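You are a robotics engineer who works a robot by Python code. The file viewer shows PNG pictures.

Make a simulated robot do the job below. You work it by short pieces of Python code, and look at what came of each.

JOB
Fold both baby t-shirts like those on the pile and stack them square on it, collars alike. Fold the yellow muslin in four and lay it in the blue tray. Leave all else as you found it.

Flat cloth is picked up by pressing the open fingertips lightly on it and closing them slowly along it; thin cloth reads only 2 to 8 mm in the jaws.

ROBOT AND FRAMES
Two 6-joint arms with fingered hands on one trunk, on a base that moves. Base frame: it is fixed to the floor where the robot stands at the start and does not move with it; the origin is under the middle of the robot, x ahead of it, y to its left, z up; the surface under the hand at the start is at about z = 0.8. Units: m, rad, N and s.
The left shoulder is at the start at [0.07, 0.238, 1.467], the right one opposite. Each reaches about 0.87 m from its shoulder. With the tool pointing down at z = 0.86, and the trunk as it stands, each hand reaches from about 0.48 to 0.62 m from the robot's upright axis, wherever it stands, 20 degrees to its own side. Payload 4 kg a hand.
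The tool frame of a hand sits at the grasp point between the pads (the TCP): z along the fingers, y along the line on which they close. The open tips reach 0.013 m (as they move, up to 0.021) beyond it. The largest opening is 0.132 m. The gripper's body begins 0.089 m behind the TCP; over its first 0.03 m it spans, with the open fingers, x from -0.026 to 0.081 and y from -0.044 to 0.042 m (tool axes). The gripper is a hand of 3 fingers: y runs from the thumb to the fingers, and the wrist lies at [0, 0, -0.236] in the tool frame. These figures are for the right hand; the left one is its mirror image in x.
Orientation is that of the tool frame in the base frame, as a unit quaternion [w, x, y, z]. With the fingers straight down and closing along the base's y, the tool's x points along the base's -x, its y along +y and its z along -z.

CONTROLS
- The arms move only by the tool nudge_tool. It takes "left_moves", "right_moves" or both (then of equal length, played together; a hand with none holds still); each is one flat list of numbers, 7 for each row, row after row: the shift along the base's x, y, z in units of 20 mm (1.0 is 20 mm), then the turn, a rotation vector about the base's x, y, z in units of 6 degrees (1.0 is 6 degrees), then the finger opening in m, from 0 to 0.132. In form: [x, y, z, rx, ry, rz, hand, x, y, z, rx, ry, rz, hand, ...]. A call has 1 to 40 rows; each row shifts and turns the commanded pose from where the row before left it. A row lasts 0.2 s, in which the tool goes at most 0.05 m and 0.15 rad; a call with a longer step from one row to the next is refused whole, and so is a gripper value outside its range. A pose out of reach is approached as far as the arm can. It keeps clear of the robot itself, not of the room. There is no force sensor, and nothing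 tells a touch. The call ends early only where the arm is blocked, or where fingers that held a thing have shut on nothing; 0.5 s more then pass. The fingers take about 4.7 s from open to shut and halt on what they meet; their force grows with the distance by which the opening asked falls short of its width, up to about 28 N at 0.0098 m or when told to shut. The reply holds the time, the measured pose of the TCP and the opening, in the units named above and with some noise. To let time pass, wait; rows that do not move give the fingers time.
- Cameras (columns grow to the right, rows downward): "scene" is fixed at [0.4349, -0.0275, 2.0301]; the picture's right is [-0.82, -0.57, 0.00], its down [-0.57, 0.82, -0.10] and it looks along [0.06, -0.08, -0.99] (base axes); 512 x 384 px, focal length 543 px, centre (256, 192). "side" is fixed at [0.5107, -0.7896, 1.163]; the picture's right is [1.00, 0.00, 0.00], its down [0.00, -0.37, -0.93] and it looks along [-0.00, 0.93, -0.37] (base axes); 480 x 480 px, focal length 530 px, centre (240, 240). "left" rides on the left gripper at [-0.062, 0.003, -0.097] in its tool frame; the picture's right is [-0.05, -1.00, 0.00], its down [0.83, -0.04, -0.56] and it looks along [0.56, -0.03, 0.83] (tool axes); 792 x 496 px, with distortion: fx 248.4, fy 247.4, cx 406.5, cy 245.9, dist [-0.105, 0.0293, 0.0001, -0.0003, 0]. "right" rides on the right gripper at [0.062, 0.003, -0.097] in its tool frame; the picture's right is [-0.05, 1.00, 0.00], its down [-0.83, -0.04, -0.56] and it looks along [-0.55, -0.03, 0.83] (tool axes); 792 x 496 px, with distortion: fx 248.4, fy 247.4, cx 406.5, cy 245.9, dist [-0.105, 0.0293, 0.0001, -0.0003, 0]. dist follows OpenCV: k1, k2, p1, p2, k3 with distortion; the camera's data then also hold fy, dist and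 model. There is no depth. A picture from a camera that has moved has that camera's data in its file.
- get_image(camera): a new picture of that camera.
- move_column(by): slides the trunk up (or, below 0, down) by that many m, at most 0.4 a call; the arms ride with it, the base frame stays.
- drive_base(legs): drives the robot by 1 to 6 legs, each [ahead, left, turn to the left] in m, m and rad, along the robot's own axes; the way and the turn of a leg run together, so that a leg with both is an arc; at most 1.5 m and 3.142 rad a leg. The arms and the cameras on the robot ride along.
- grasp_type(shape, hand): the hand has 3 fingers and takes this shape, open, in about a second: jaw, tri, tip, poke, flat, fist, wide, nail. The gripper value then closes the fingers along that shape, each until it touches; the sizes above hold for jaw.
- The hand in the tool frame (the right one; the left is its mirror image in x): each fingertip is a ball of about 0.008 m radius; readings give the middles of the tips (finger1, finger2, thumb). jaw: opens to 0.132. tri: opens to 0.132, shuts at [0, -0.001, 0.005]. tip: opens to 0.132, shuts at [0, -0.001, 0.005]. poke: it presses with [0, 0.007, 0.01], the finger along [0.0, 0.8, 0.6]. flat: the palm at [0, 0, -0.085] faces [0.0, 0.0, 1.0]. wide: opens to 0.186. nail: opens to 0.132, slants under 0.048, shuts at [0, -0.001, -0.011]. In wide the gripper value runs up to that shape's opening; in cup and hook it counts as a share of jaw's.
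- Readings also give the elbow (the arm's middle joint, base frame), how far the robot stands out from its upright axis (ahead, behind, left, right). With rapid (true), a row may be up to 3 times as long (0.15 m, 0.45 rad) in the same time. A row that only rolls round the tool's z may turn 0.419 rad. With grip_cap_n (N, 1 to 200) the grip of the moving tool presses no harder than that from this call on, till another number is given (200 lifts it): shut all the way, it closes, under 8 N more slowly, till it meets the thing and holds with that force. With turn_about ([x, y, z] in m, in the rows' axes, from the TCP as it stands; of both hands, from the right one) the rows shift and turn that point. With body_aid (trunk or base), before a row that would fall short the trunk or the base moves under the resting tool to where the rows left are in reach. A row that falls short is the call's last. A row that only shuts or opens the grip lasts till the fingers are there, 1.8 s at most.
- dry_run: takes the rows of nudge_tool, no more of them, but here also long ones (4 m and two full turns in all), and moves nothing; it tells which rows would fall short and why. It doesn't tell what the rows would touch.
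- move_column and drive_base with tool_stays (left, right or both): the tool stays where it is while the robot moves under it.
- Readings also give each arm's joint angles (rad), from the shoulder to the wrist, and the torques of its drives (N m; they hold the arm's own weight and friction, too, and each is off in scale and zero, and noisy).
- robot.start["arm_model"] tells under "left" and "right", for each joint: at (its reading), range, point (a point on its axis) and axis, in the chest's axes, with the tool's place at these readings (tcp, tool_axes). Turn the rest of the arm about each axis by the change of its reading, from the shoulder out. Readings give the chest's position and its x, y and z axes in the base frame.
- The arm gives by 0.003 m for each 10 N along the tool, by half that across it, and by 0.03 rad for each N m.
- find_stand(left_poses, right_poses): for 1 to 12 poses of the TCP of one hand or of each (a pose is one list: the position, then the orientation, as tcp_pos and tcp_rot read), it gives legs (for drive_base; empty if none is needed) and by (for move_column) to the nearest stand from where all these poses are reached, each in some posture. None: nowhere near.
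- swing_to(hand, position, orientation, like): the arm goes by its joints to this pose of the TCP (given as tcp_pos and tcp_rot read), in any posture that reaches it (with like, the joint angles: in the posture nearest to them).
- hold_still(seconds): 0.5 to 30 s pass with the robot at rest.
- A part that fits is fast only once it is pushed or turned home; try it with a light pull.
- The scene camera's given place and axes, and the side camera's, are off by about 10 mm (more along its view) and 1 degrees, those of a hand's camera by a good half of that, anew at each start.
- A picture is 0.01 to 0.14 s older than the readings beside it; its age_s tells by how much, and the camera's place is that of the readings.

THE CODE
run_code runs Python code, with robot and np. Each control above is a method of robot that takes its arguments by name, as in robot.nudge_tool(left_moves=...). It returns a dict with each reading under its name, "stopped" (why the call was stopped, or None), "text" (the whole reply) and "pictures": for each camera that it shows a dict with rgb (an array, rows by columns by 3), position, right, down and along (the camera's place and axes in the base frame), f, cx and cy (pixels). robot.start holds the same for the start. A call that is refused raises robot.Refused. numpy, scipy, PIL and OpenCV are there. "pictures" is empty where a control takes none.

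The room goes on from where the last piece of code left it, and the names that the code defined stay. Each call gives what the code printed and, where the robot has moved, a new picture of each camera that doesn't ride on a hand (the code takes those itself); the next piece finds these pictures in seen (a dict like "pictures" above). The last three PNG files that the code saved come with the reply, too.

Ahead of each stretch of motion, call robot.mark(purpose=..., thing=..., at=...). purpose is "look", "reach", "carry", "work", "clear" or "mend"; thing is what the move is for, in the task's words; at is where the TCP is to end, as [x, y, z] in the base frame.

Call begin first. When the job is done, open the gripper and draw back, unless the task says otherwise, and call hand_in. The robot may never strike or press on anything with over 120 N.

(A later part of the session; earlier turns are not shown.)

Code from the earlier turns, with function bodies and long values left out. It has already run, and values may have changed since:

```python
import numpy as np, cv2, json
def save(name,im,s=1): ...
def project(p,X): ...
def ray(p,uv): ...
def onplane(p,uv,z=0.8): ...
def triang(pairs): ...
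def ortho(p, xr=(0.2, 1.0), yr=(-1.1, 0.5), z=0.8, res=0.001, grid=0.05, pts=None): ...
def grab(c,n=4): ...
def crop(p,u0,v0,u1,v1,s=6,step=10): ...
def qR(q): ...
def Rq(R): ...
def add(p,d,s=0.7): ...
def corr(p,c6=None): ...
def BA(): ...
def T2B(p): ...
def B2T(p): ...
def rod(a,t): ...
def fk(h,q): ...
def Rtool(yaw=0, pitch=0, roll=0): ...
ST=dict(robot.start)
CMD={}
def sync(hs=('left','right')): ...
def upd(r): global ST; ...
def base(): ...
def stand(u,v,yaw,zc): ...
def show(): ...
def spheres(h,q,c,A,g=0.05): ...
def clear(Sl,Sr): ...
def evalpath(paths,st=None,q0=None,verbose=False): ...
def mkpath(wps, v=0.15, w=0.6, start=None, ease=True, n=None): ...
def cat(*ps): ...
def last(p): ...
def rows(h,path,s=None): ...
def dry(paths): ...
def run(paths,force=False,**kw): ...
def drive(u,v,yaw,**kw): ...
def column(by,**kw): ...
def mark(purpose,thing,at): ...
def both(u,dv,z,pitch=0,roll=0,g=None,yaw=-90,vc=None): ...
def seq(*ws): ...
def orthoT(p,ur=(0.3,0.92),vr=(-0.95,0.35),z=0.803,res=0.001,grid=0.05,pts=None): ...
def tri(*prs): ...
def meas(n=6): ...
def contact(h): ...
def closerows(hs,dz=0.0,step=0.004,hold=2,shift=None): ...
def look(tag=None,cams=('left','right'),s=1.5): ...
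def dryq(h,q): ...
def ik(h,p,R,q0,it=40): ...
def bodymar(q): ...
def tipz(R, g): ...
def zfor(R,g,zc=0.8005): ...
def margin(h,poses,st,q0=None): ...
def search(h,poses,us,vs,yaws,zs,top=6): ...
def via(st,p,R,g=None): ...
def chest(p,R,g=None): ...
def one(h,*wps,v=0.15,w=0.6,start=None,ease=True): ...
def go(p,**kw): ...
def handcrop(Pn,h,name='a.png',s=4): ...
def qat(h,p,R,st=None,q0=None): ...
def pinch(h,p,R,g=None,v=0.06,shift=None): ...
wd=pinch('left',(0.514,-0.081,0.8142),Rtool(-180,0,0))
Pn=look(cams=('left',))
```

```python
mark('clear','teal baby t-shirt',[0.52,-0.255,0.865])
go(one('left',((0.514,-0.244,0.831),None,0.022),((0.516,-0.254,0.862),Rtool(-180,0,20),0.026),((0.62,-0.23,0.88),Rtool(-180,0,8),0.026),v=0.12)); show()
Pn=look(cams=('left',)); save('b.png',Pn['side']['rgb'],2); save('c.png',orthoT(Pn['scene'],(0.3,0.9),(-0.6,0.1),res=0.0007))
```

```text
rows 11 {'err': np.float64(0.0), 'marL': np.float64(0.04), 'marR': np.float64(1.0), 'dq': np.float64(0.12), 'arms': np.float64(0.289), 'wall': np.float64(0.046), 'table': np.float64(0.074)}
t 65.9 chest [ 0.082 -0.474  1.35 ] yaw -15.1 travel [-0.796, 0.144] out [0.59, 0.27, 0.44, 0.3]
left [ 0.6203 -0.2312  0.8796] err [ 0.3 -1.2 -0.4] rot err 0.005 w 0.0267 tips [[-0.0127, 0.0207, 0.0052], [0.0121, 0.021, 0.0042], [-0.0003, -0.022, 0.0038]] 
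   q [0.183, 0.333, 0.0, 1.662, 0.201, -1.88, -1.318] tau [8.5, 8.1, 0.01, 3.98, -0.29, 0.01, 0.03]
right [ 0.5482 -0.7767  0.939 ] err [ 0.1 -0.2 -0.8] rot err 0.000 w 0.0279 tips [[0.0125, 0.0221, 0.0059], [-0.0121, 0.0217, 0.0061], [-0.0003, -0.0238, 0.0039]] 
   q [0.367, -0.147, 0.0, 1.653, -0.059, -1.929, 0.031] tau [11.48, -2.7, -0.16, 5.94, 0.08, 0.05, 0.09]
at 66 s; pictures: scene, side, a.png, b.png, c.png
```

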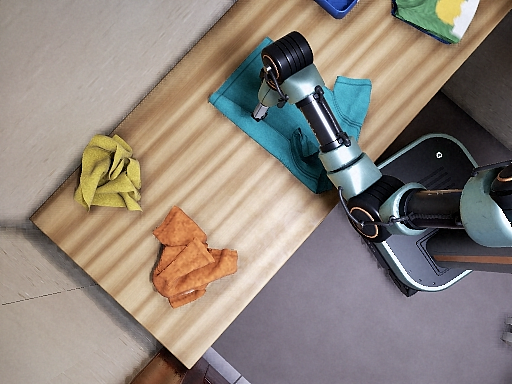

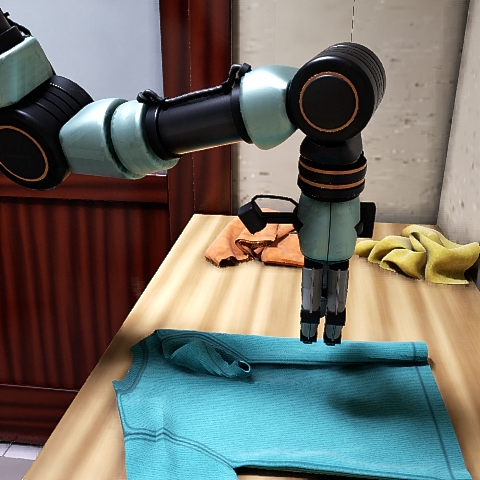

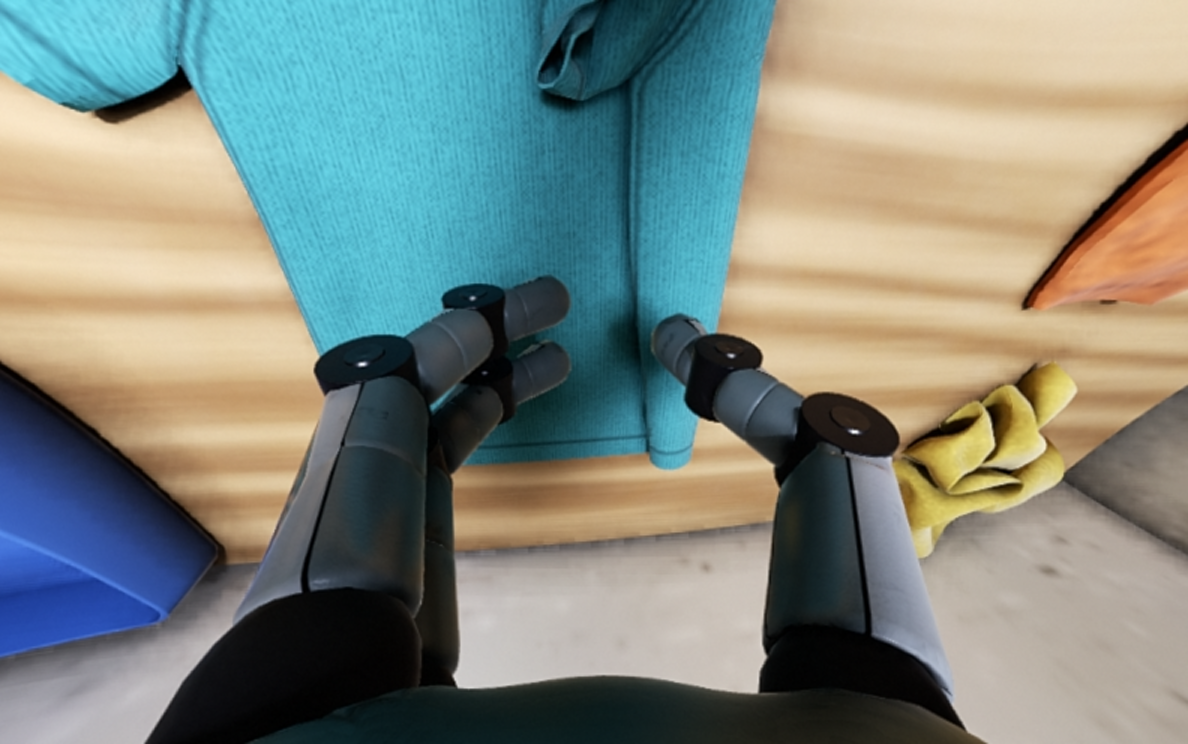

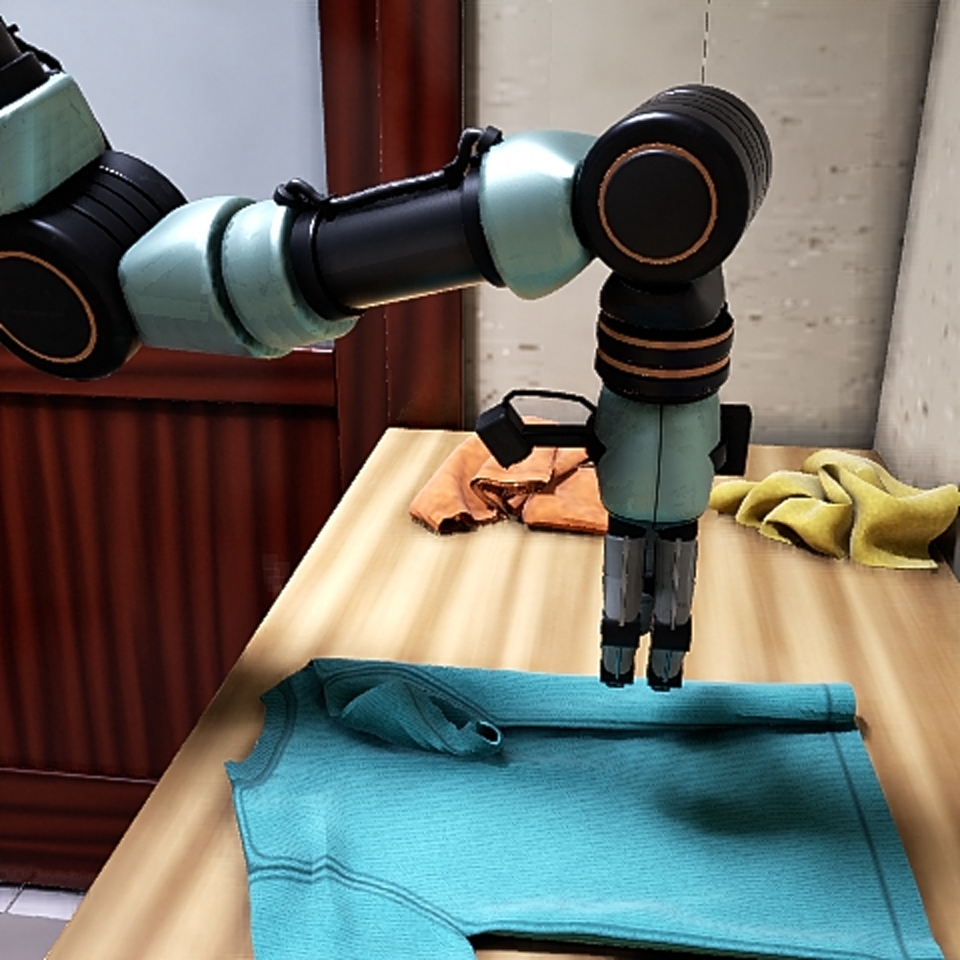

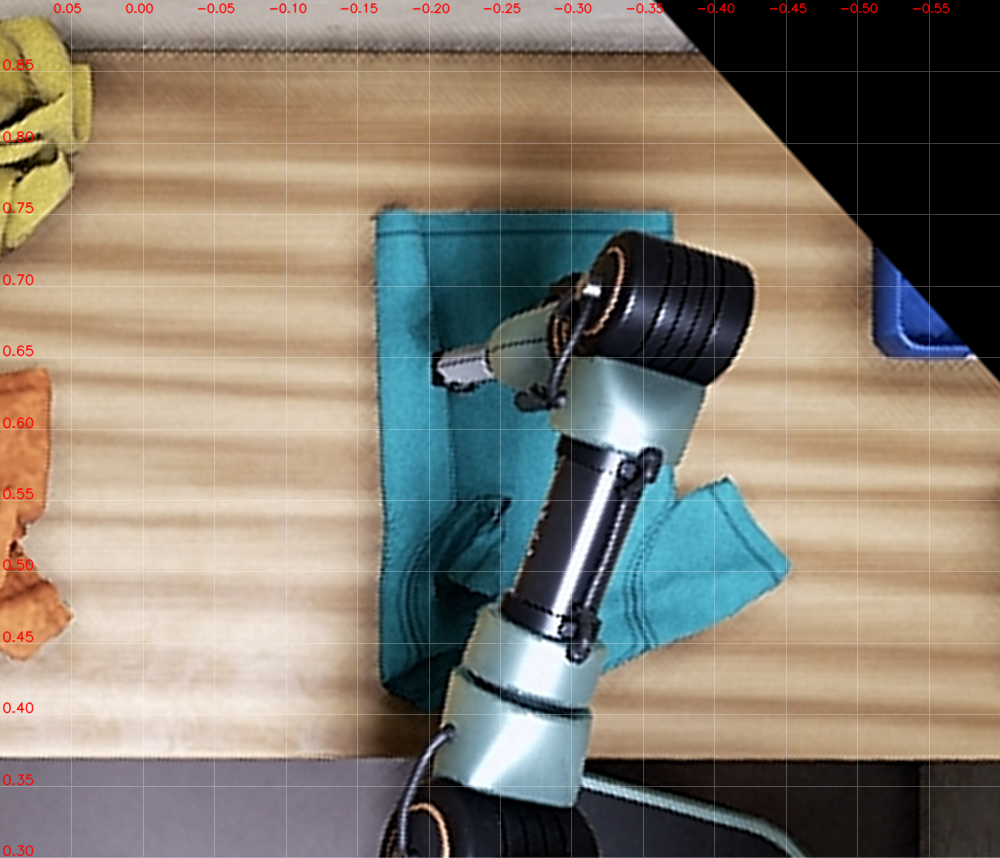

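```python
def onv(p,uv,v):
    q=corr(p); o=B2T(q['position']); d=B2T(ray(q,uv)); return np.round(o+d*(v-o[1])/d[1],4)
def onu(p,uv,u):
    q=corr(p); o=B2T(q['position']); d=B2T(ray(q,uv)); return np.round(o+d*(u-o[0])/d[0],4)
def onz(p,uv,z=0.805): return np.round(B2T(onplane(corr(p),uv,z)),4)
print('roll top',onv(Pn['side'],(420,341.5),-0.172),'contact',onz(Pn['side'],(420,365.5)))
print('mid top',onv(Pn['side'],(350,340),-0.172),'contact',onz(Pn['side'],(350,365.5)))
print('left cam',[onu(Pn['left'],uv,0.75) for uv in [(432,302),(434,309),(445,313),(458,309),(462,298)]])
Pq=grab('side',8)
save('a.png',crop(Pq,110,310,450,400,4.5,20)); save('b.png',crop(Pn['left'],340,0,540,330,4,20))
```

```text
roll top [ 0.7412 -0.172   0.8244] contact [ 0.74   -0.1919  0.805 ]
mid top [ 0.6615 -0.172   0.82  ] contact [ 0.6607 -0.202   0.805 ]
left cam [array([ 0.75  , -0.1896,  0.8052]), array([ 0.75  , -0.1897,  0.8148]), array([ 0.75 , -0.18 ,  0.821]), array([ 0.75  , -0.1655,  0.8172]), array([ 0.75  , -0.1564,  0.8026])]
at 66 s; pictures: a.png, b.png
```

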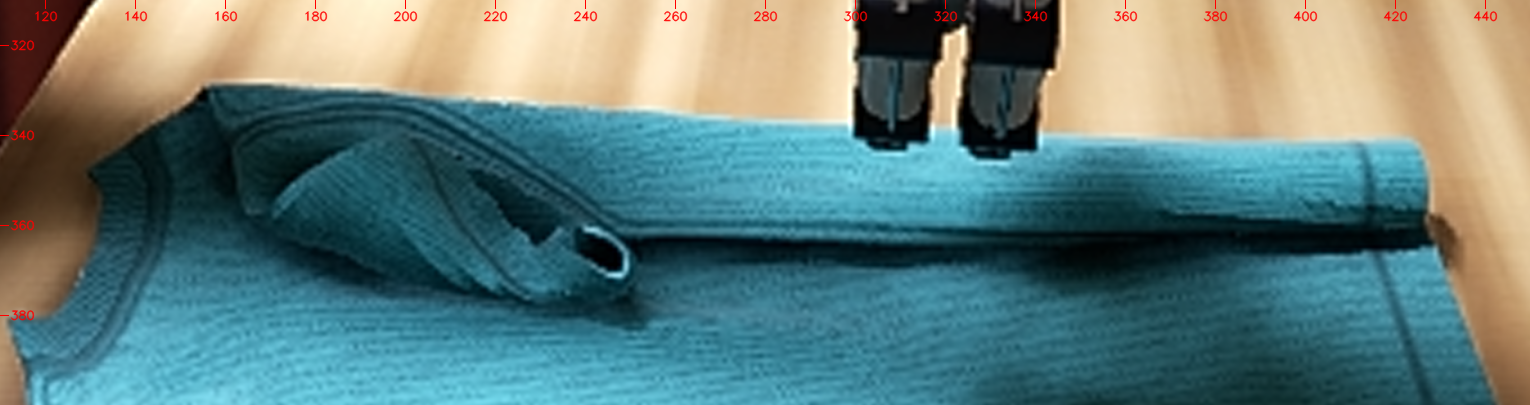

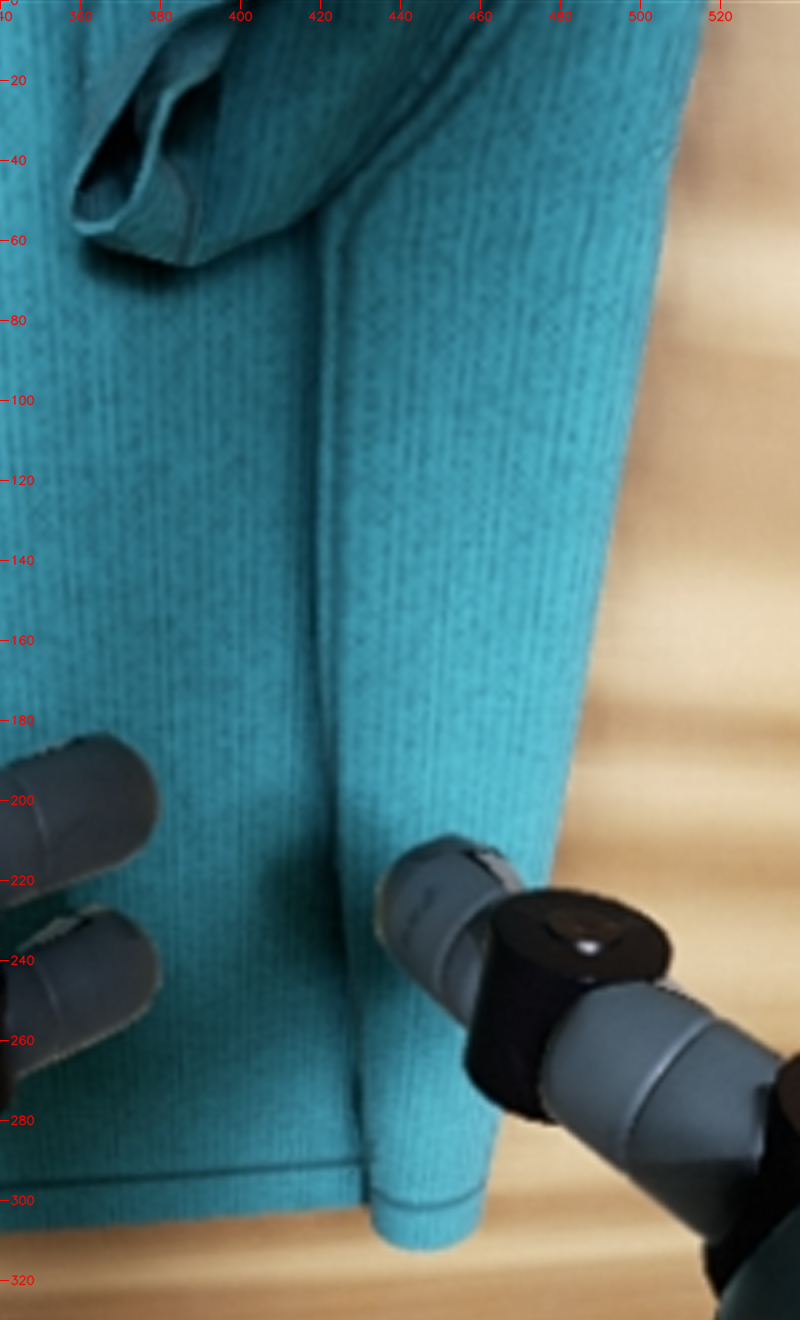

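```python
mark('reach','teal baby t-shirt',[0.728,-0.193,0.82])
go(one('left',((0.715,-0.196,0.85),Rtool(-180,0,0),0.016),((0.728,-0.193,0.835),None,None),((0.728,-0.193,0.8198),None,None),v=0.1)); show()
Pa={c:grab(c,2) for c in ['left','side']}
go(closerows(['left'])); show()
Pn={c:grab(c,2) for c in ['left','side']}
save('a.png',np.vstack([crop(Pa['left'],250,120,560,320,4,20),crop(Pn['left'],250,120,560,320,4,20)]))
save('b.png',np.vstack([crop(Pa['side'],280,280,480,420,5,20),crop(Pn['side'],280,280,480,420,5,20)]))
```

```text
rows 9 {'err': np.float64(0.0), 'marL': np.float64(0.15), 'marR': np.float64(1.0), 'dq': np.float64(0.12), 'arms': np.float64(0.35), 'wall': np.float64(0.047), 'table': np.float64(0.074)}
t 68.2 chest [ 0.082 -0.474  1.35 ] yaw -15.1 travel [-0.796, 0.144] out [0.6, 0.27, 0.5, 0.3]
left [ 0.7284 -0.1938  0.8197] err [ 0.4 -0.8 -0.1] rot err 0.001 w 0.0168 tips [[-0.0114, 0.0158, 0.0047], [0.0121, 0.0164, 0.0056], [-0.0002, -0.0176, 0.0036]] 
   q [0.548, 0.382, 0.0, 0.901, 0.326, -1.485, -1.543] tau [12.17, 8.75, -0.32, 4.08, -0.15, -0.04, 0.08]
right [ 0.5479 -0.7767  0.939 ] err [-0.2 -0.1 -0.8] rot err 0.000 w 0.0279 tips [[0.0125, 0.0221, 0.0059], [-0.0121, 0.0217, 0.0061], [-0.0003, -0.0238, 0.0039]] 
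   q [0.365, -0.147, 0.0, 1.655, -0.059, -1.93, 0.031] tau [12.3, -2.59, -0.32, 5.73, 0.13, 0.1, 0.06]
rows 6 {'err': np.float64(0.0001), 'marL': np.float64(0.53), 'marR': np.float64(1.0), 'dq': np.float64(0.0), 'arms': np.float64(0.35), 'wall': np.float64(0.047), 'table': np.float64(0.074)}
t 70.3 chest [ 0.082 -0.474  1.35 ] yaw -15.1 travel [-0.796, 0.144] out [0.6, 0.27, 0.49, 0.3]
left [ 0.7283 -0.1939  0.8193] err [ 0.3 -0.9 -0.5] rot err 0.002 w 0.0002 tips [[-0.012, 0.0046, 0.0042], [0.0119, 0.0013, 0.001], [-0.001, 0.0017, -0.002]] 
   q [0.546, 0.382, 0.0, 0.902, 0.326, -1.485, -1.543] tau [12.92, 9.13, 0.02, 4.0, -0.07, -0.09, 0.02]
right [ 0.5482 -0.7766  0.9389] err [ 0.1 -0.1 -0.9] rot err 0.000 w 0.0279 tips [[0.0125, 0.0221, 0.0059], [-0.0121, 0.0217, 0.0061], [-0.0003, -0.0238, 0.0039]] 
   q [0.367, -0.147, 0.0, 1.653, -0.059, -1.93, 0.031] tau [12.27, -2.55, -0.13, 5.64, 0.1, 0.07, 0.08]
at 70 s; pictures: scene, side, a.png, b.png
```

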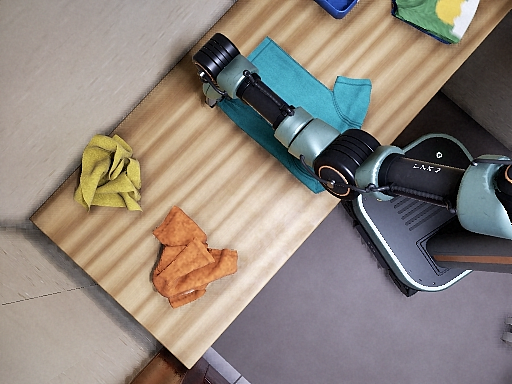

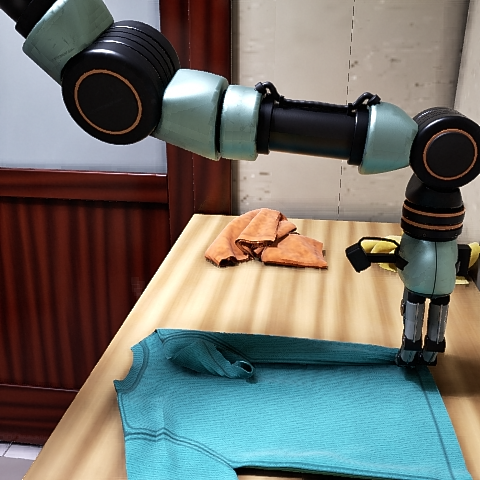

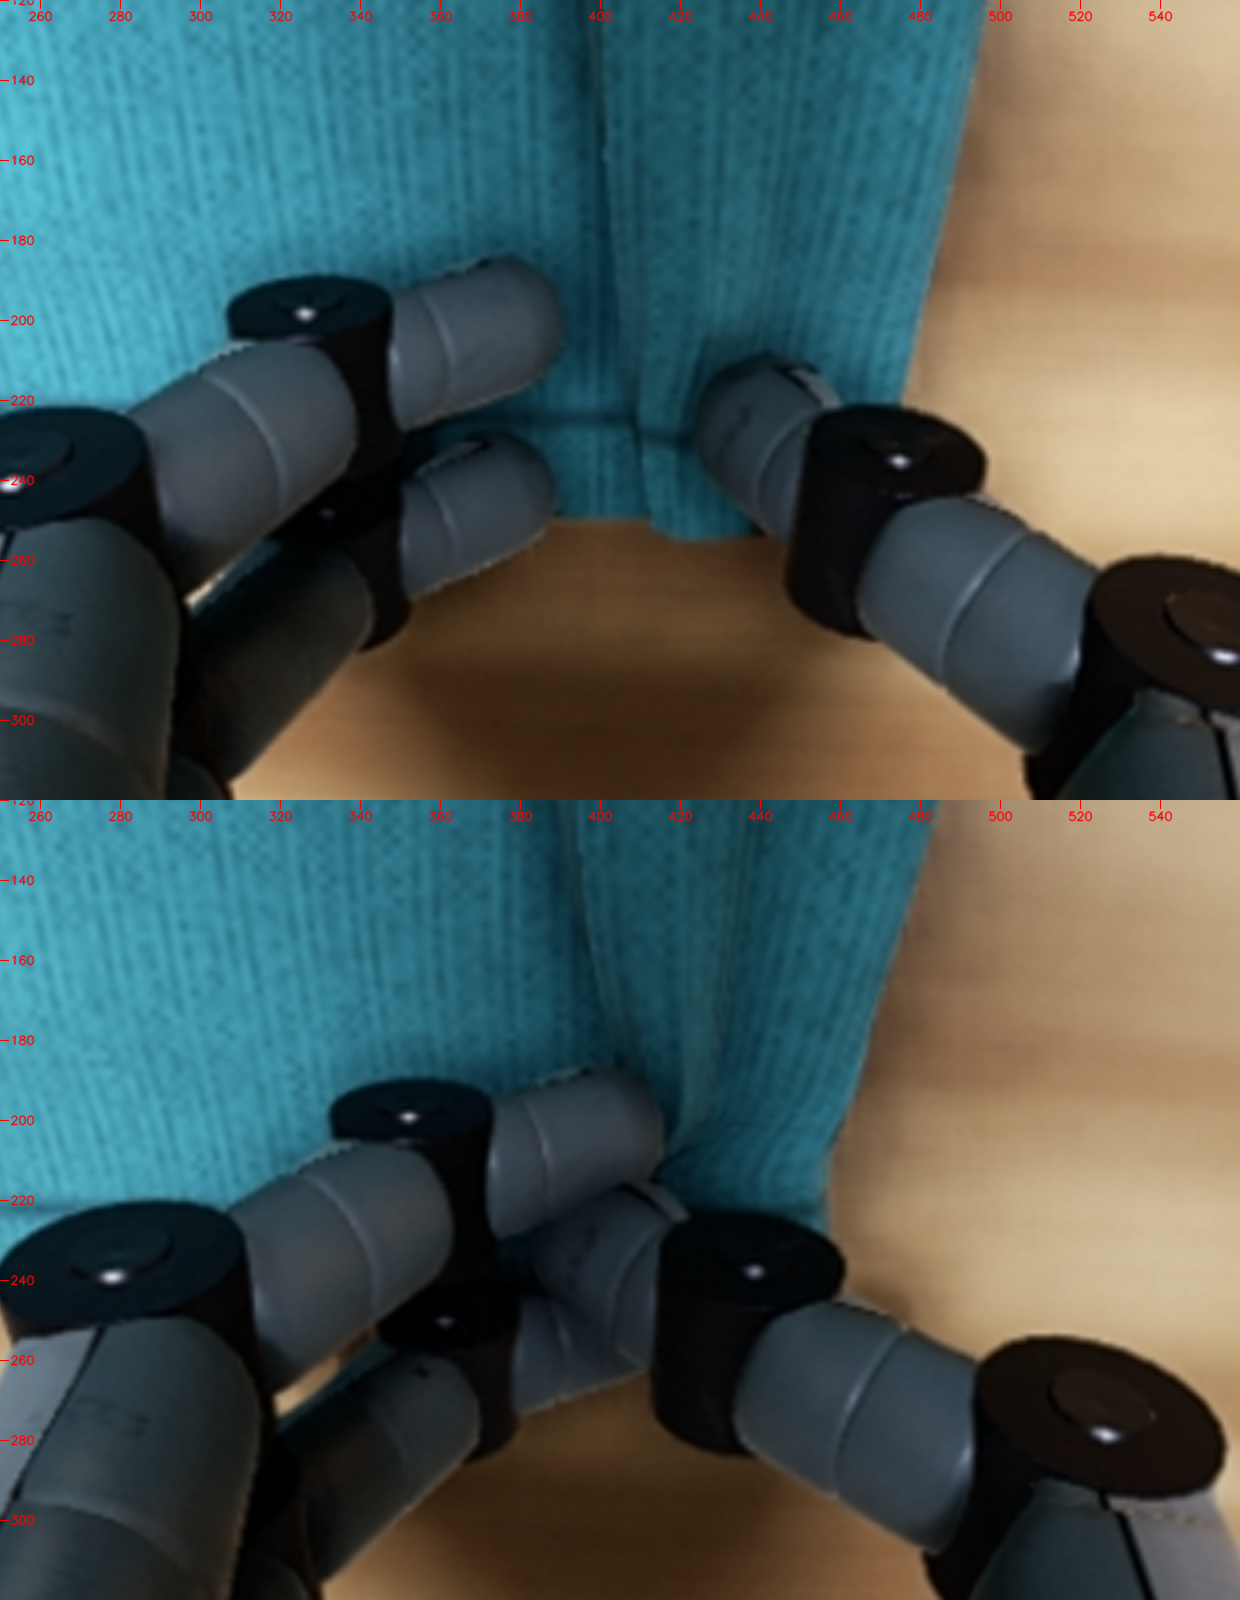

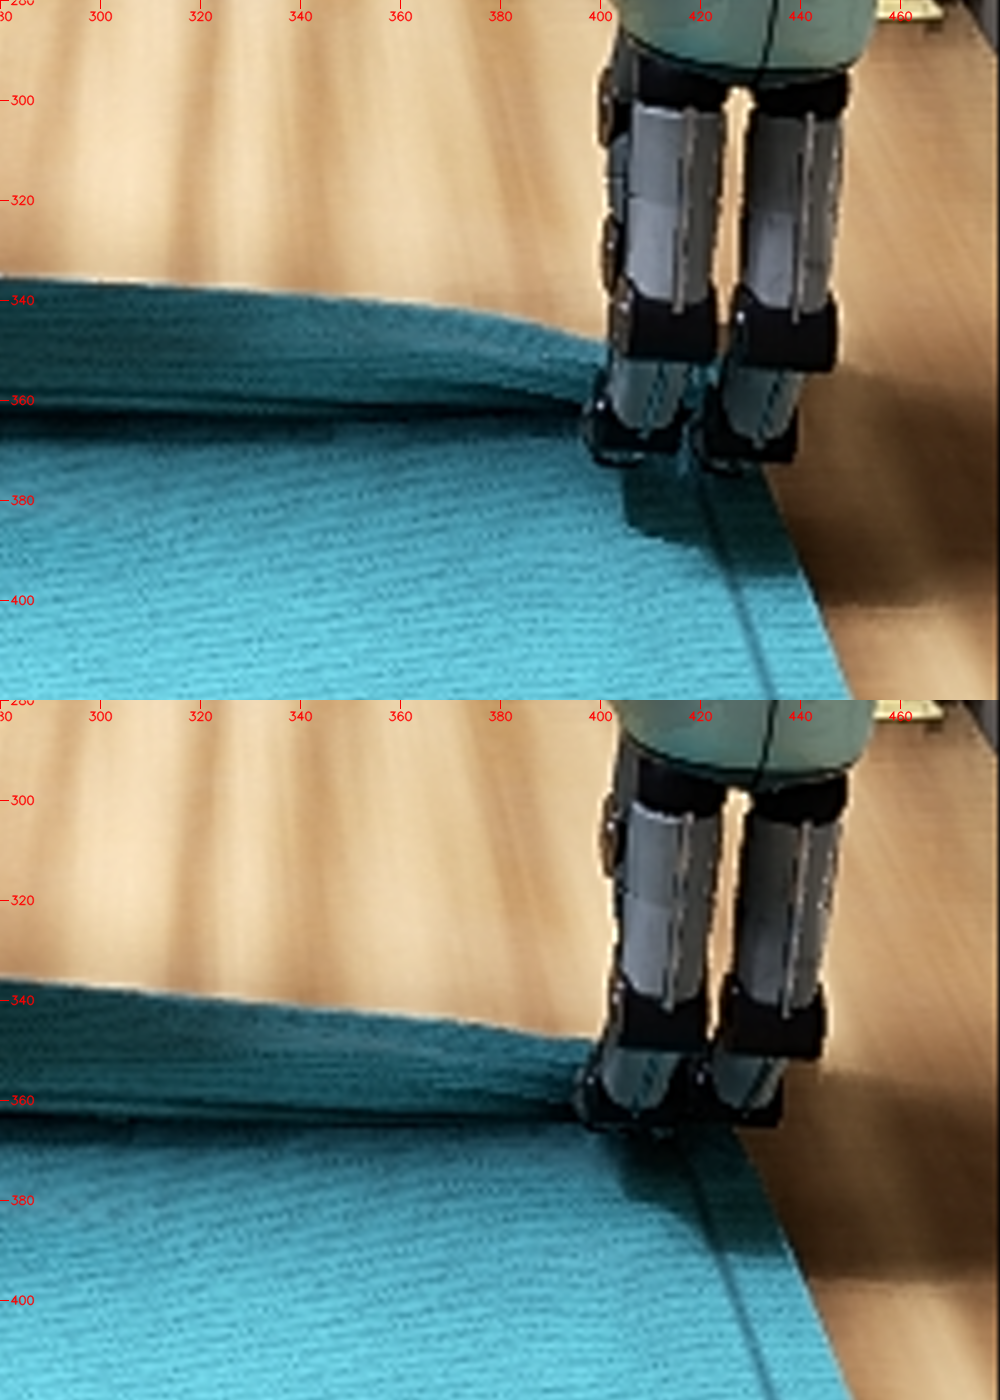

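```python
mark('work','teal baby t-shirt',[0.728,-0.218,0.822])
go(one('left',((0.728,-0.202,0.827),None,None),((0.728,-0.218,0.823),None,None),v=0.05)); show()
Pn={c:grab(c,2) for c in ['left','side']}
save('a.png',crop(Pn['left'],250,60,560,320,4,20))
save('b.png',crop(Pn['side'],220,280,480,420,5,20))
```

```text
rows 4 {'err': np.float64(0.0001), 'marL': np.float64(0.5), 'marR': np.float64(1.0), 'dq': np.float64(0.02), 'arms': np.float64(0.35), 'wall': np.float64(0.047), 'table': np.float64(0.077)}
t 71.5 chest [ 0.082 -0.474  1.35 ] yaw -15.1 travel [-0.796, 0.144] out [0.6, 0.27, 0.47, 0.3]
left [ 0.7282 -0.2195  0.8218] err [ 0.2 -1.5 -1.2] rot err 0.001 w 0.0 tips [[-0.012, 0.0046, 0.0042], [0.0118, 0.0, 0.0013], [-0.0001, 0.0019, -0.0003]] 
   q [0.546, 0.339, 0.0, 0.935, 0.288, -1.508, -1.506] tau [13.47, 7.63, -0.11, 4.2, 0.01, 0.0, 0.07]
right [ 0.5482 -0.7766  0.939 ] err [ 0.1 -0.1 -0.8] rot err 0.000 w 0.0279 tips [[0.0125, 0.0221, 0.0059], [-0.0121, 0.0217, 0.0061], [-0.0003, -0.0238, 0.0039]] 
   q [0.367, -0.147, 0.0, 1.653, -0.059, -1.93, 0.031] tau [11.89, -2.59, -0.24, 6.09, 0.1, 0.06, 0.06]
at 72 s; pictures: scene, side, a.png, b.png
```

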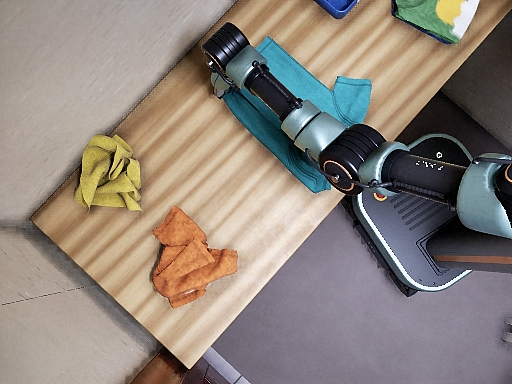

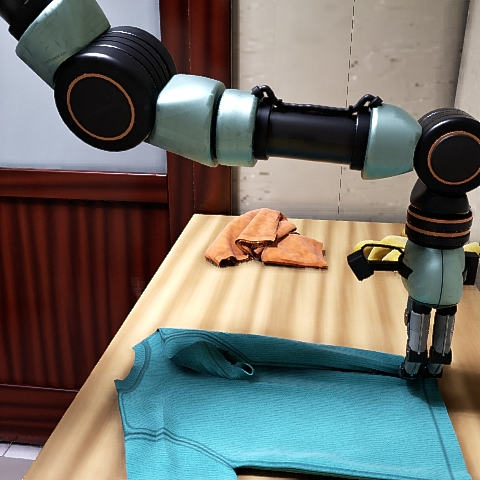

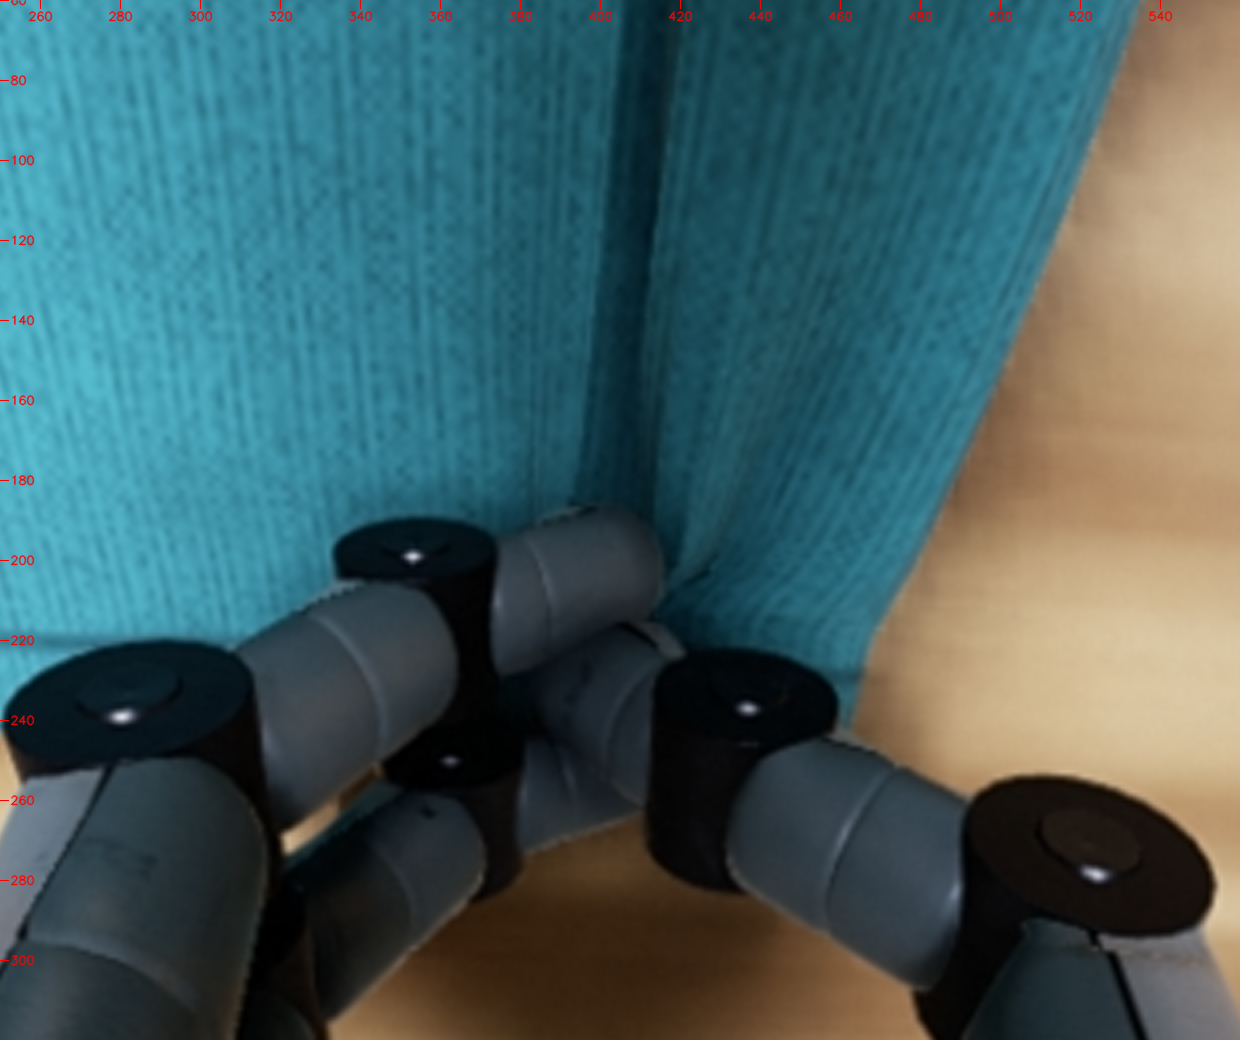

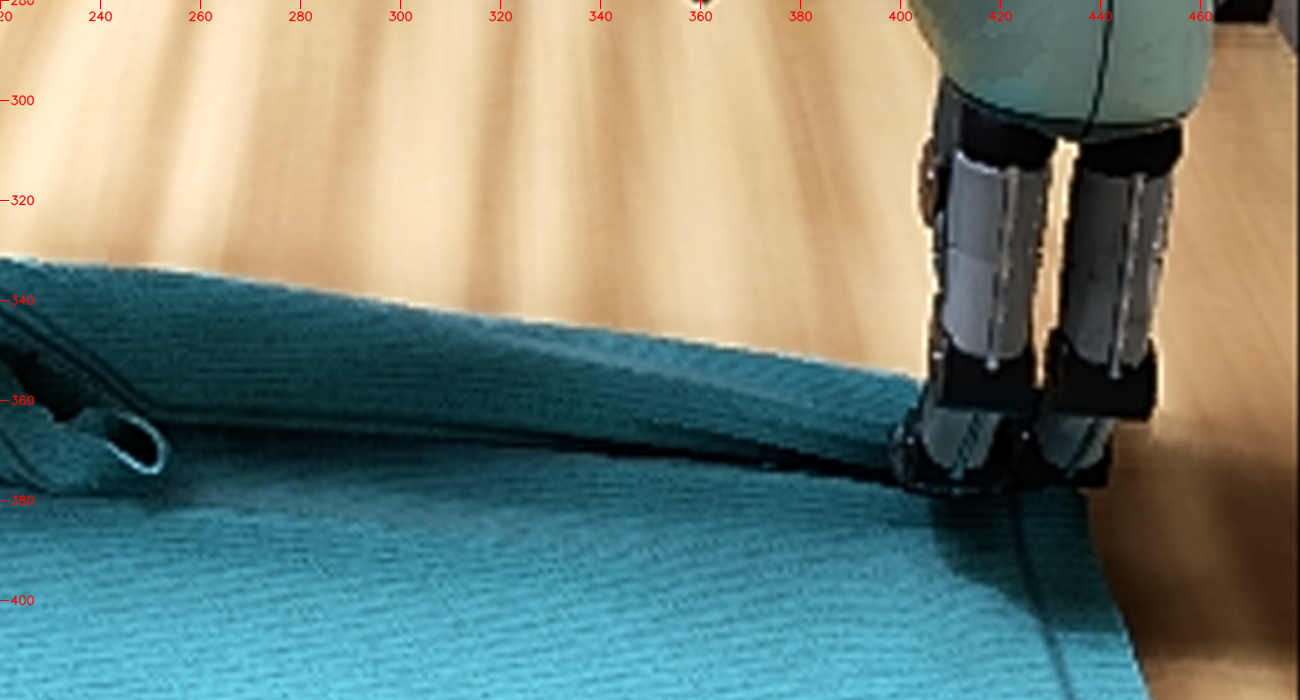

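```python
mark('clear','teal baby t-shirt',[0.72,-0.222,0.86])
go(cat(one('left',((0.728,-0.221,0.824),None,0.016),ease=False),
       one('left',((0.725,-0.224,0.855),None,0.02),((0.62,-0.235,0.878),Rtool(-180,0,3),0.02),((0.53,-0.235,0.868),Rtool(-180,0,5),0.02),v=0.14,start={'left':(np.array([0.728,-0.221,0.824]),CMD['left'][1],0.016)}))); show()
Pn=look(cams=('left',)); save('b.png',Pn['side']['rgb'],2); save('c.png',orthoT(Pn['scene'],(0.3,0.9),(-0.6,0.1),res=0.0007))
```

```text
rows 13 {'err': np.float64(0.0001), 'marL': np.float64(0.15), 'marR': np.float64(1.0), 'dq': np.float64(0.17), 'arms': np.float64(0.35), 'wall': np.float64(0.047), 'table': np.float64(0.077)}
t 74.6 chest [ 0.082 -0.474  1.35 ] yaw -15.1 travel [-0.796, 0.144] out [0.59, 0.27, 0.43, 0.3]
left [ 0.5305 -0.2362  0.8672] err [ 0.5 -1.2 -0.8] rot err 0.003 w 0.0206 tips [[-0.0125, 0.0185, 0.0053], [0.0122, 0.0176, 0.0045], [-0.0004, -0.019, 0.0039]] 
   q [-0.112, 0.403, 0.0, 1.958, 0.333, -1.848, -1.176] tau [5.63, 7.52, -0.21, 3.71, -0.15, -0.17, -0.05]
right [ 0.5483 -0.7768  0.9388] err [ 0.2 -0.3 -1. ] rot err 0.000 w 0.0279 tips [[0.0125, 0.0221, 0.0059], [-0.0121, 0.0217, 0.0061], [-0.0003, -0.0238, 0.0039]] 
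   q [0.368, -0.145, 0.0, 1.648, -0.059, -1.929, 0.031] tau [12.45, -2.11, -0.54, 5.89, 0.11, 0.08, 0.03]
at 75 s; pictures: scene, side, a.png, b.png, c.png
```

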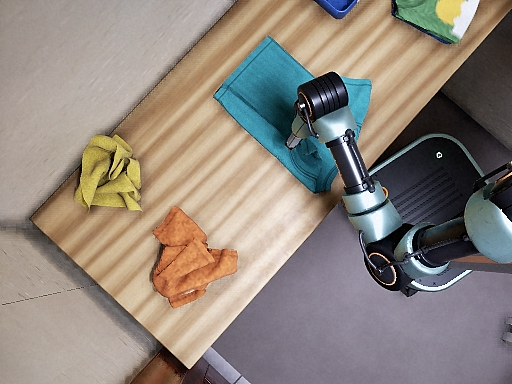

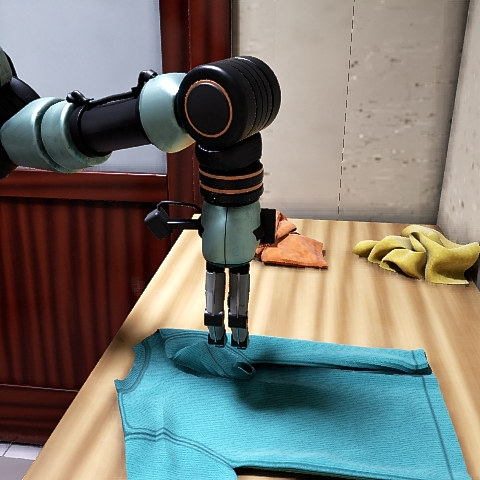

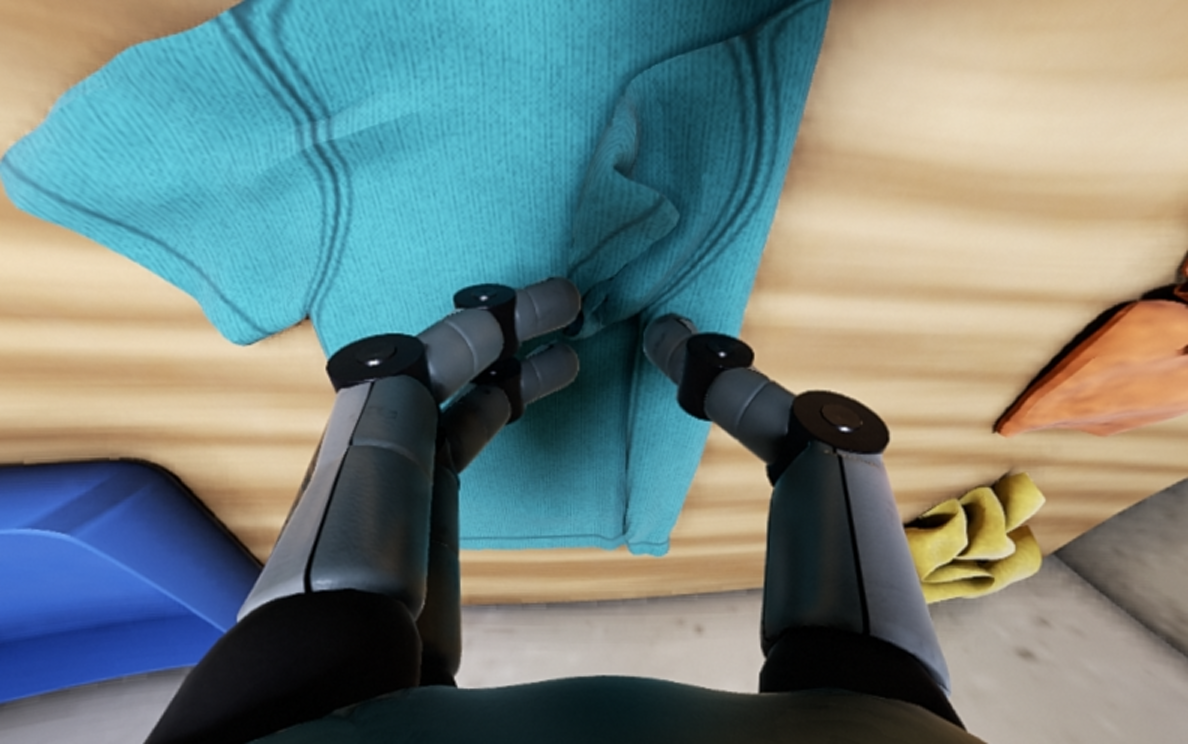

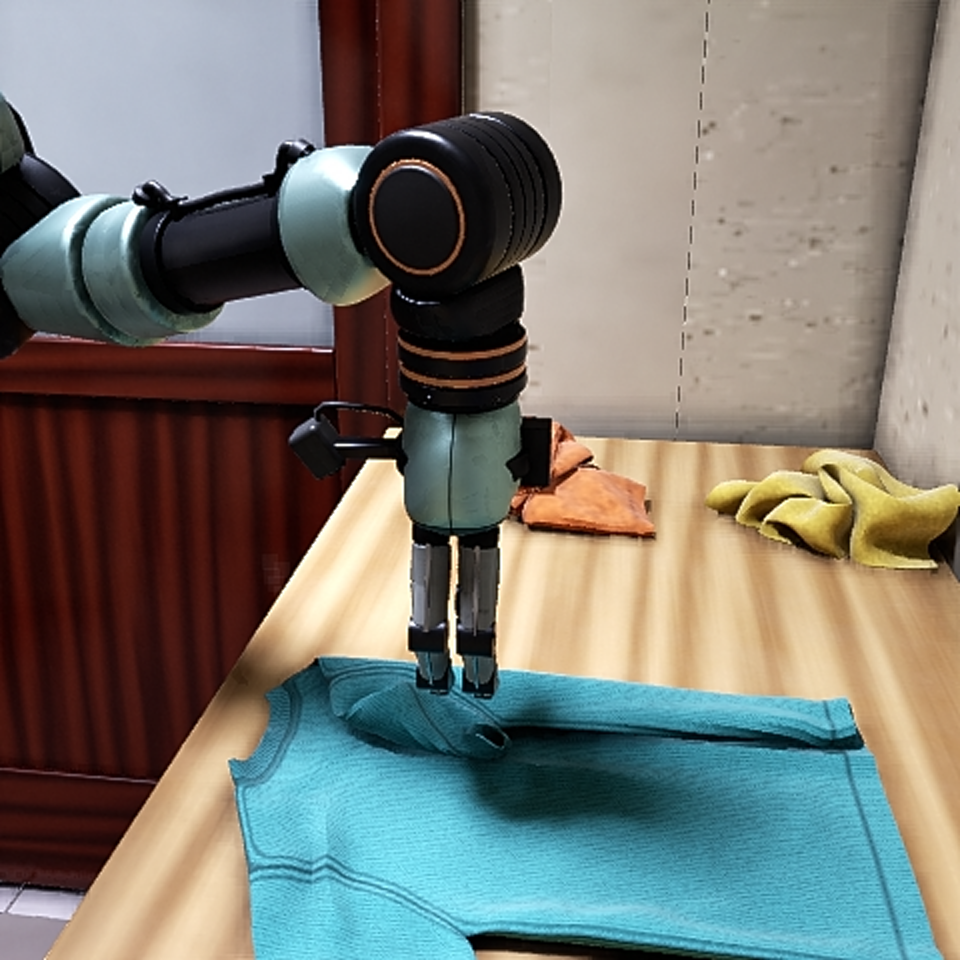

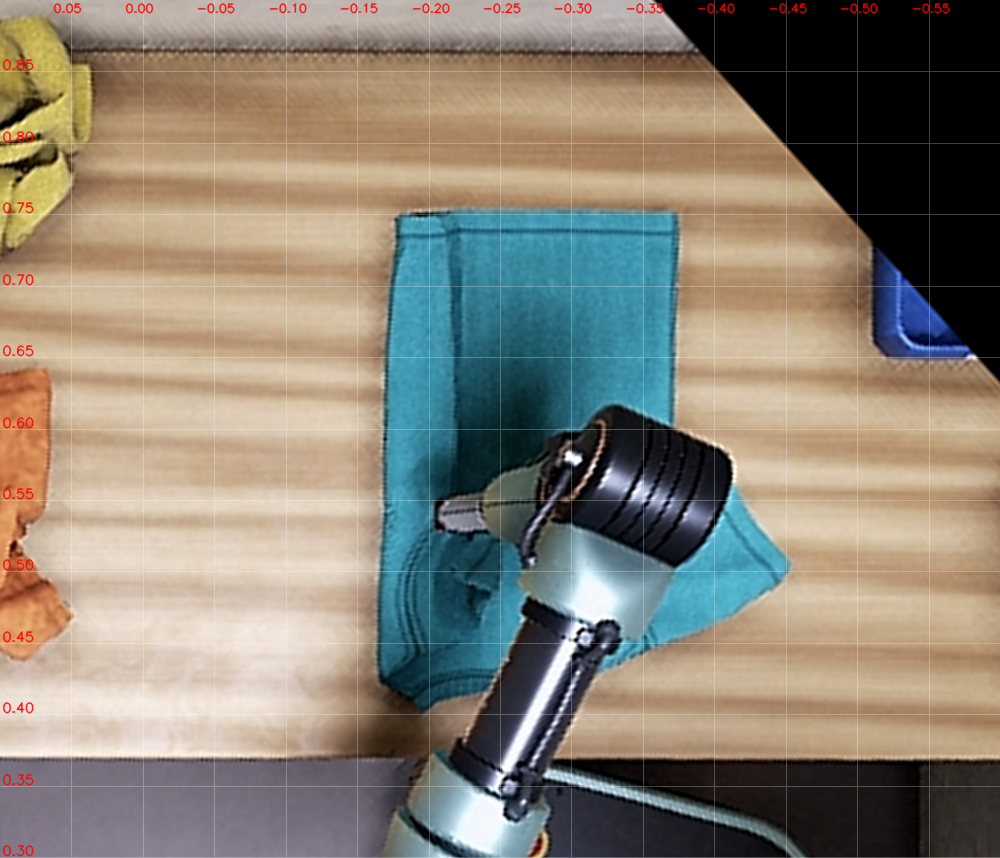

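```python
def fromortho(p,u,v,z=0.803): return project(corr(p),T2B([u,v,z]))
print(tri((Pn['left'],(452,142)),(Pn['scene'],fromortho(Pn['scene'],0.495,-0.218))))
print([onz(Pn['left'],uv,z) for uv,z in [((420,55),0.81),((382,190),0.81),((385,220),0.815)]])
Pq=grab('side',8)
save('a.png',crop(Pq,130,310,290,400,9,20)); save('b.png',crop(Pn['left'],340,0,560,260,5,20))
```

```text
(array([ 0.4955, -0.2125,  0.8335]), array([0.0019, 0.0019]))
[array([ 0.4577, -0.2298,  0.81  ]), array([ 0.5338, -0.2492,  0.81  ]), array([ 0.5535, -0.2472,  0.815 ])]
at 75 s; pictures: a.png, b.png
```

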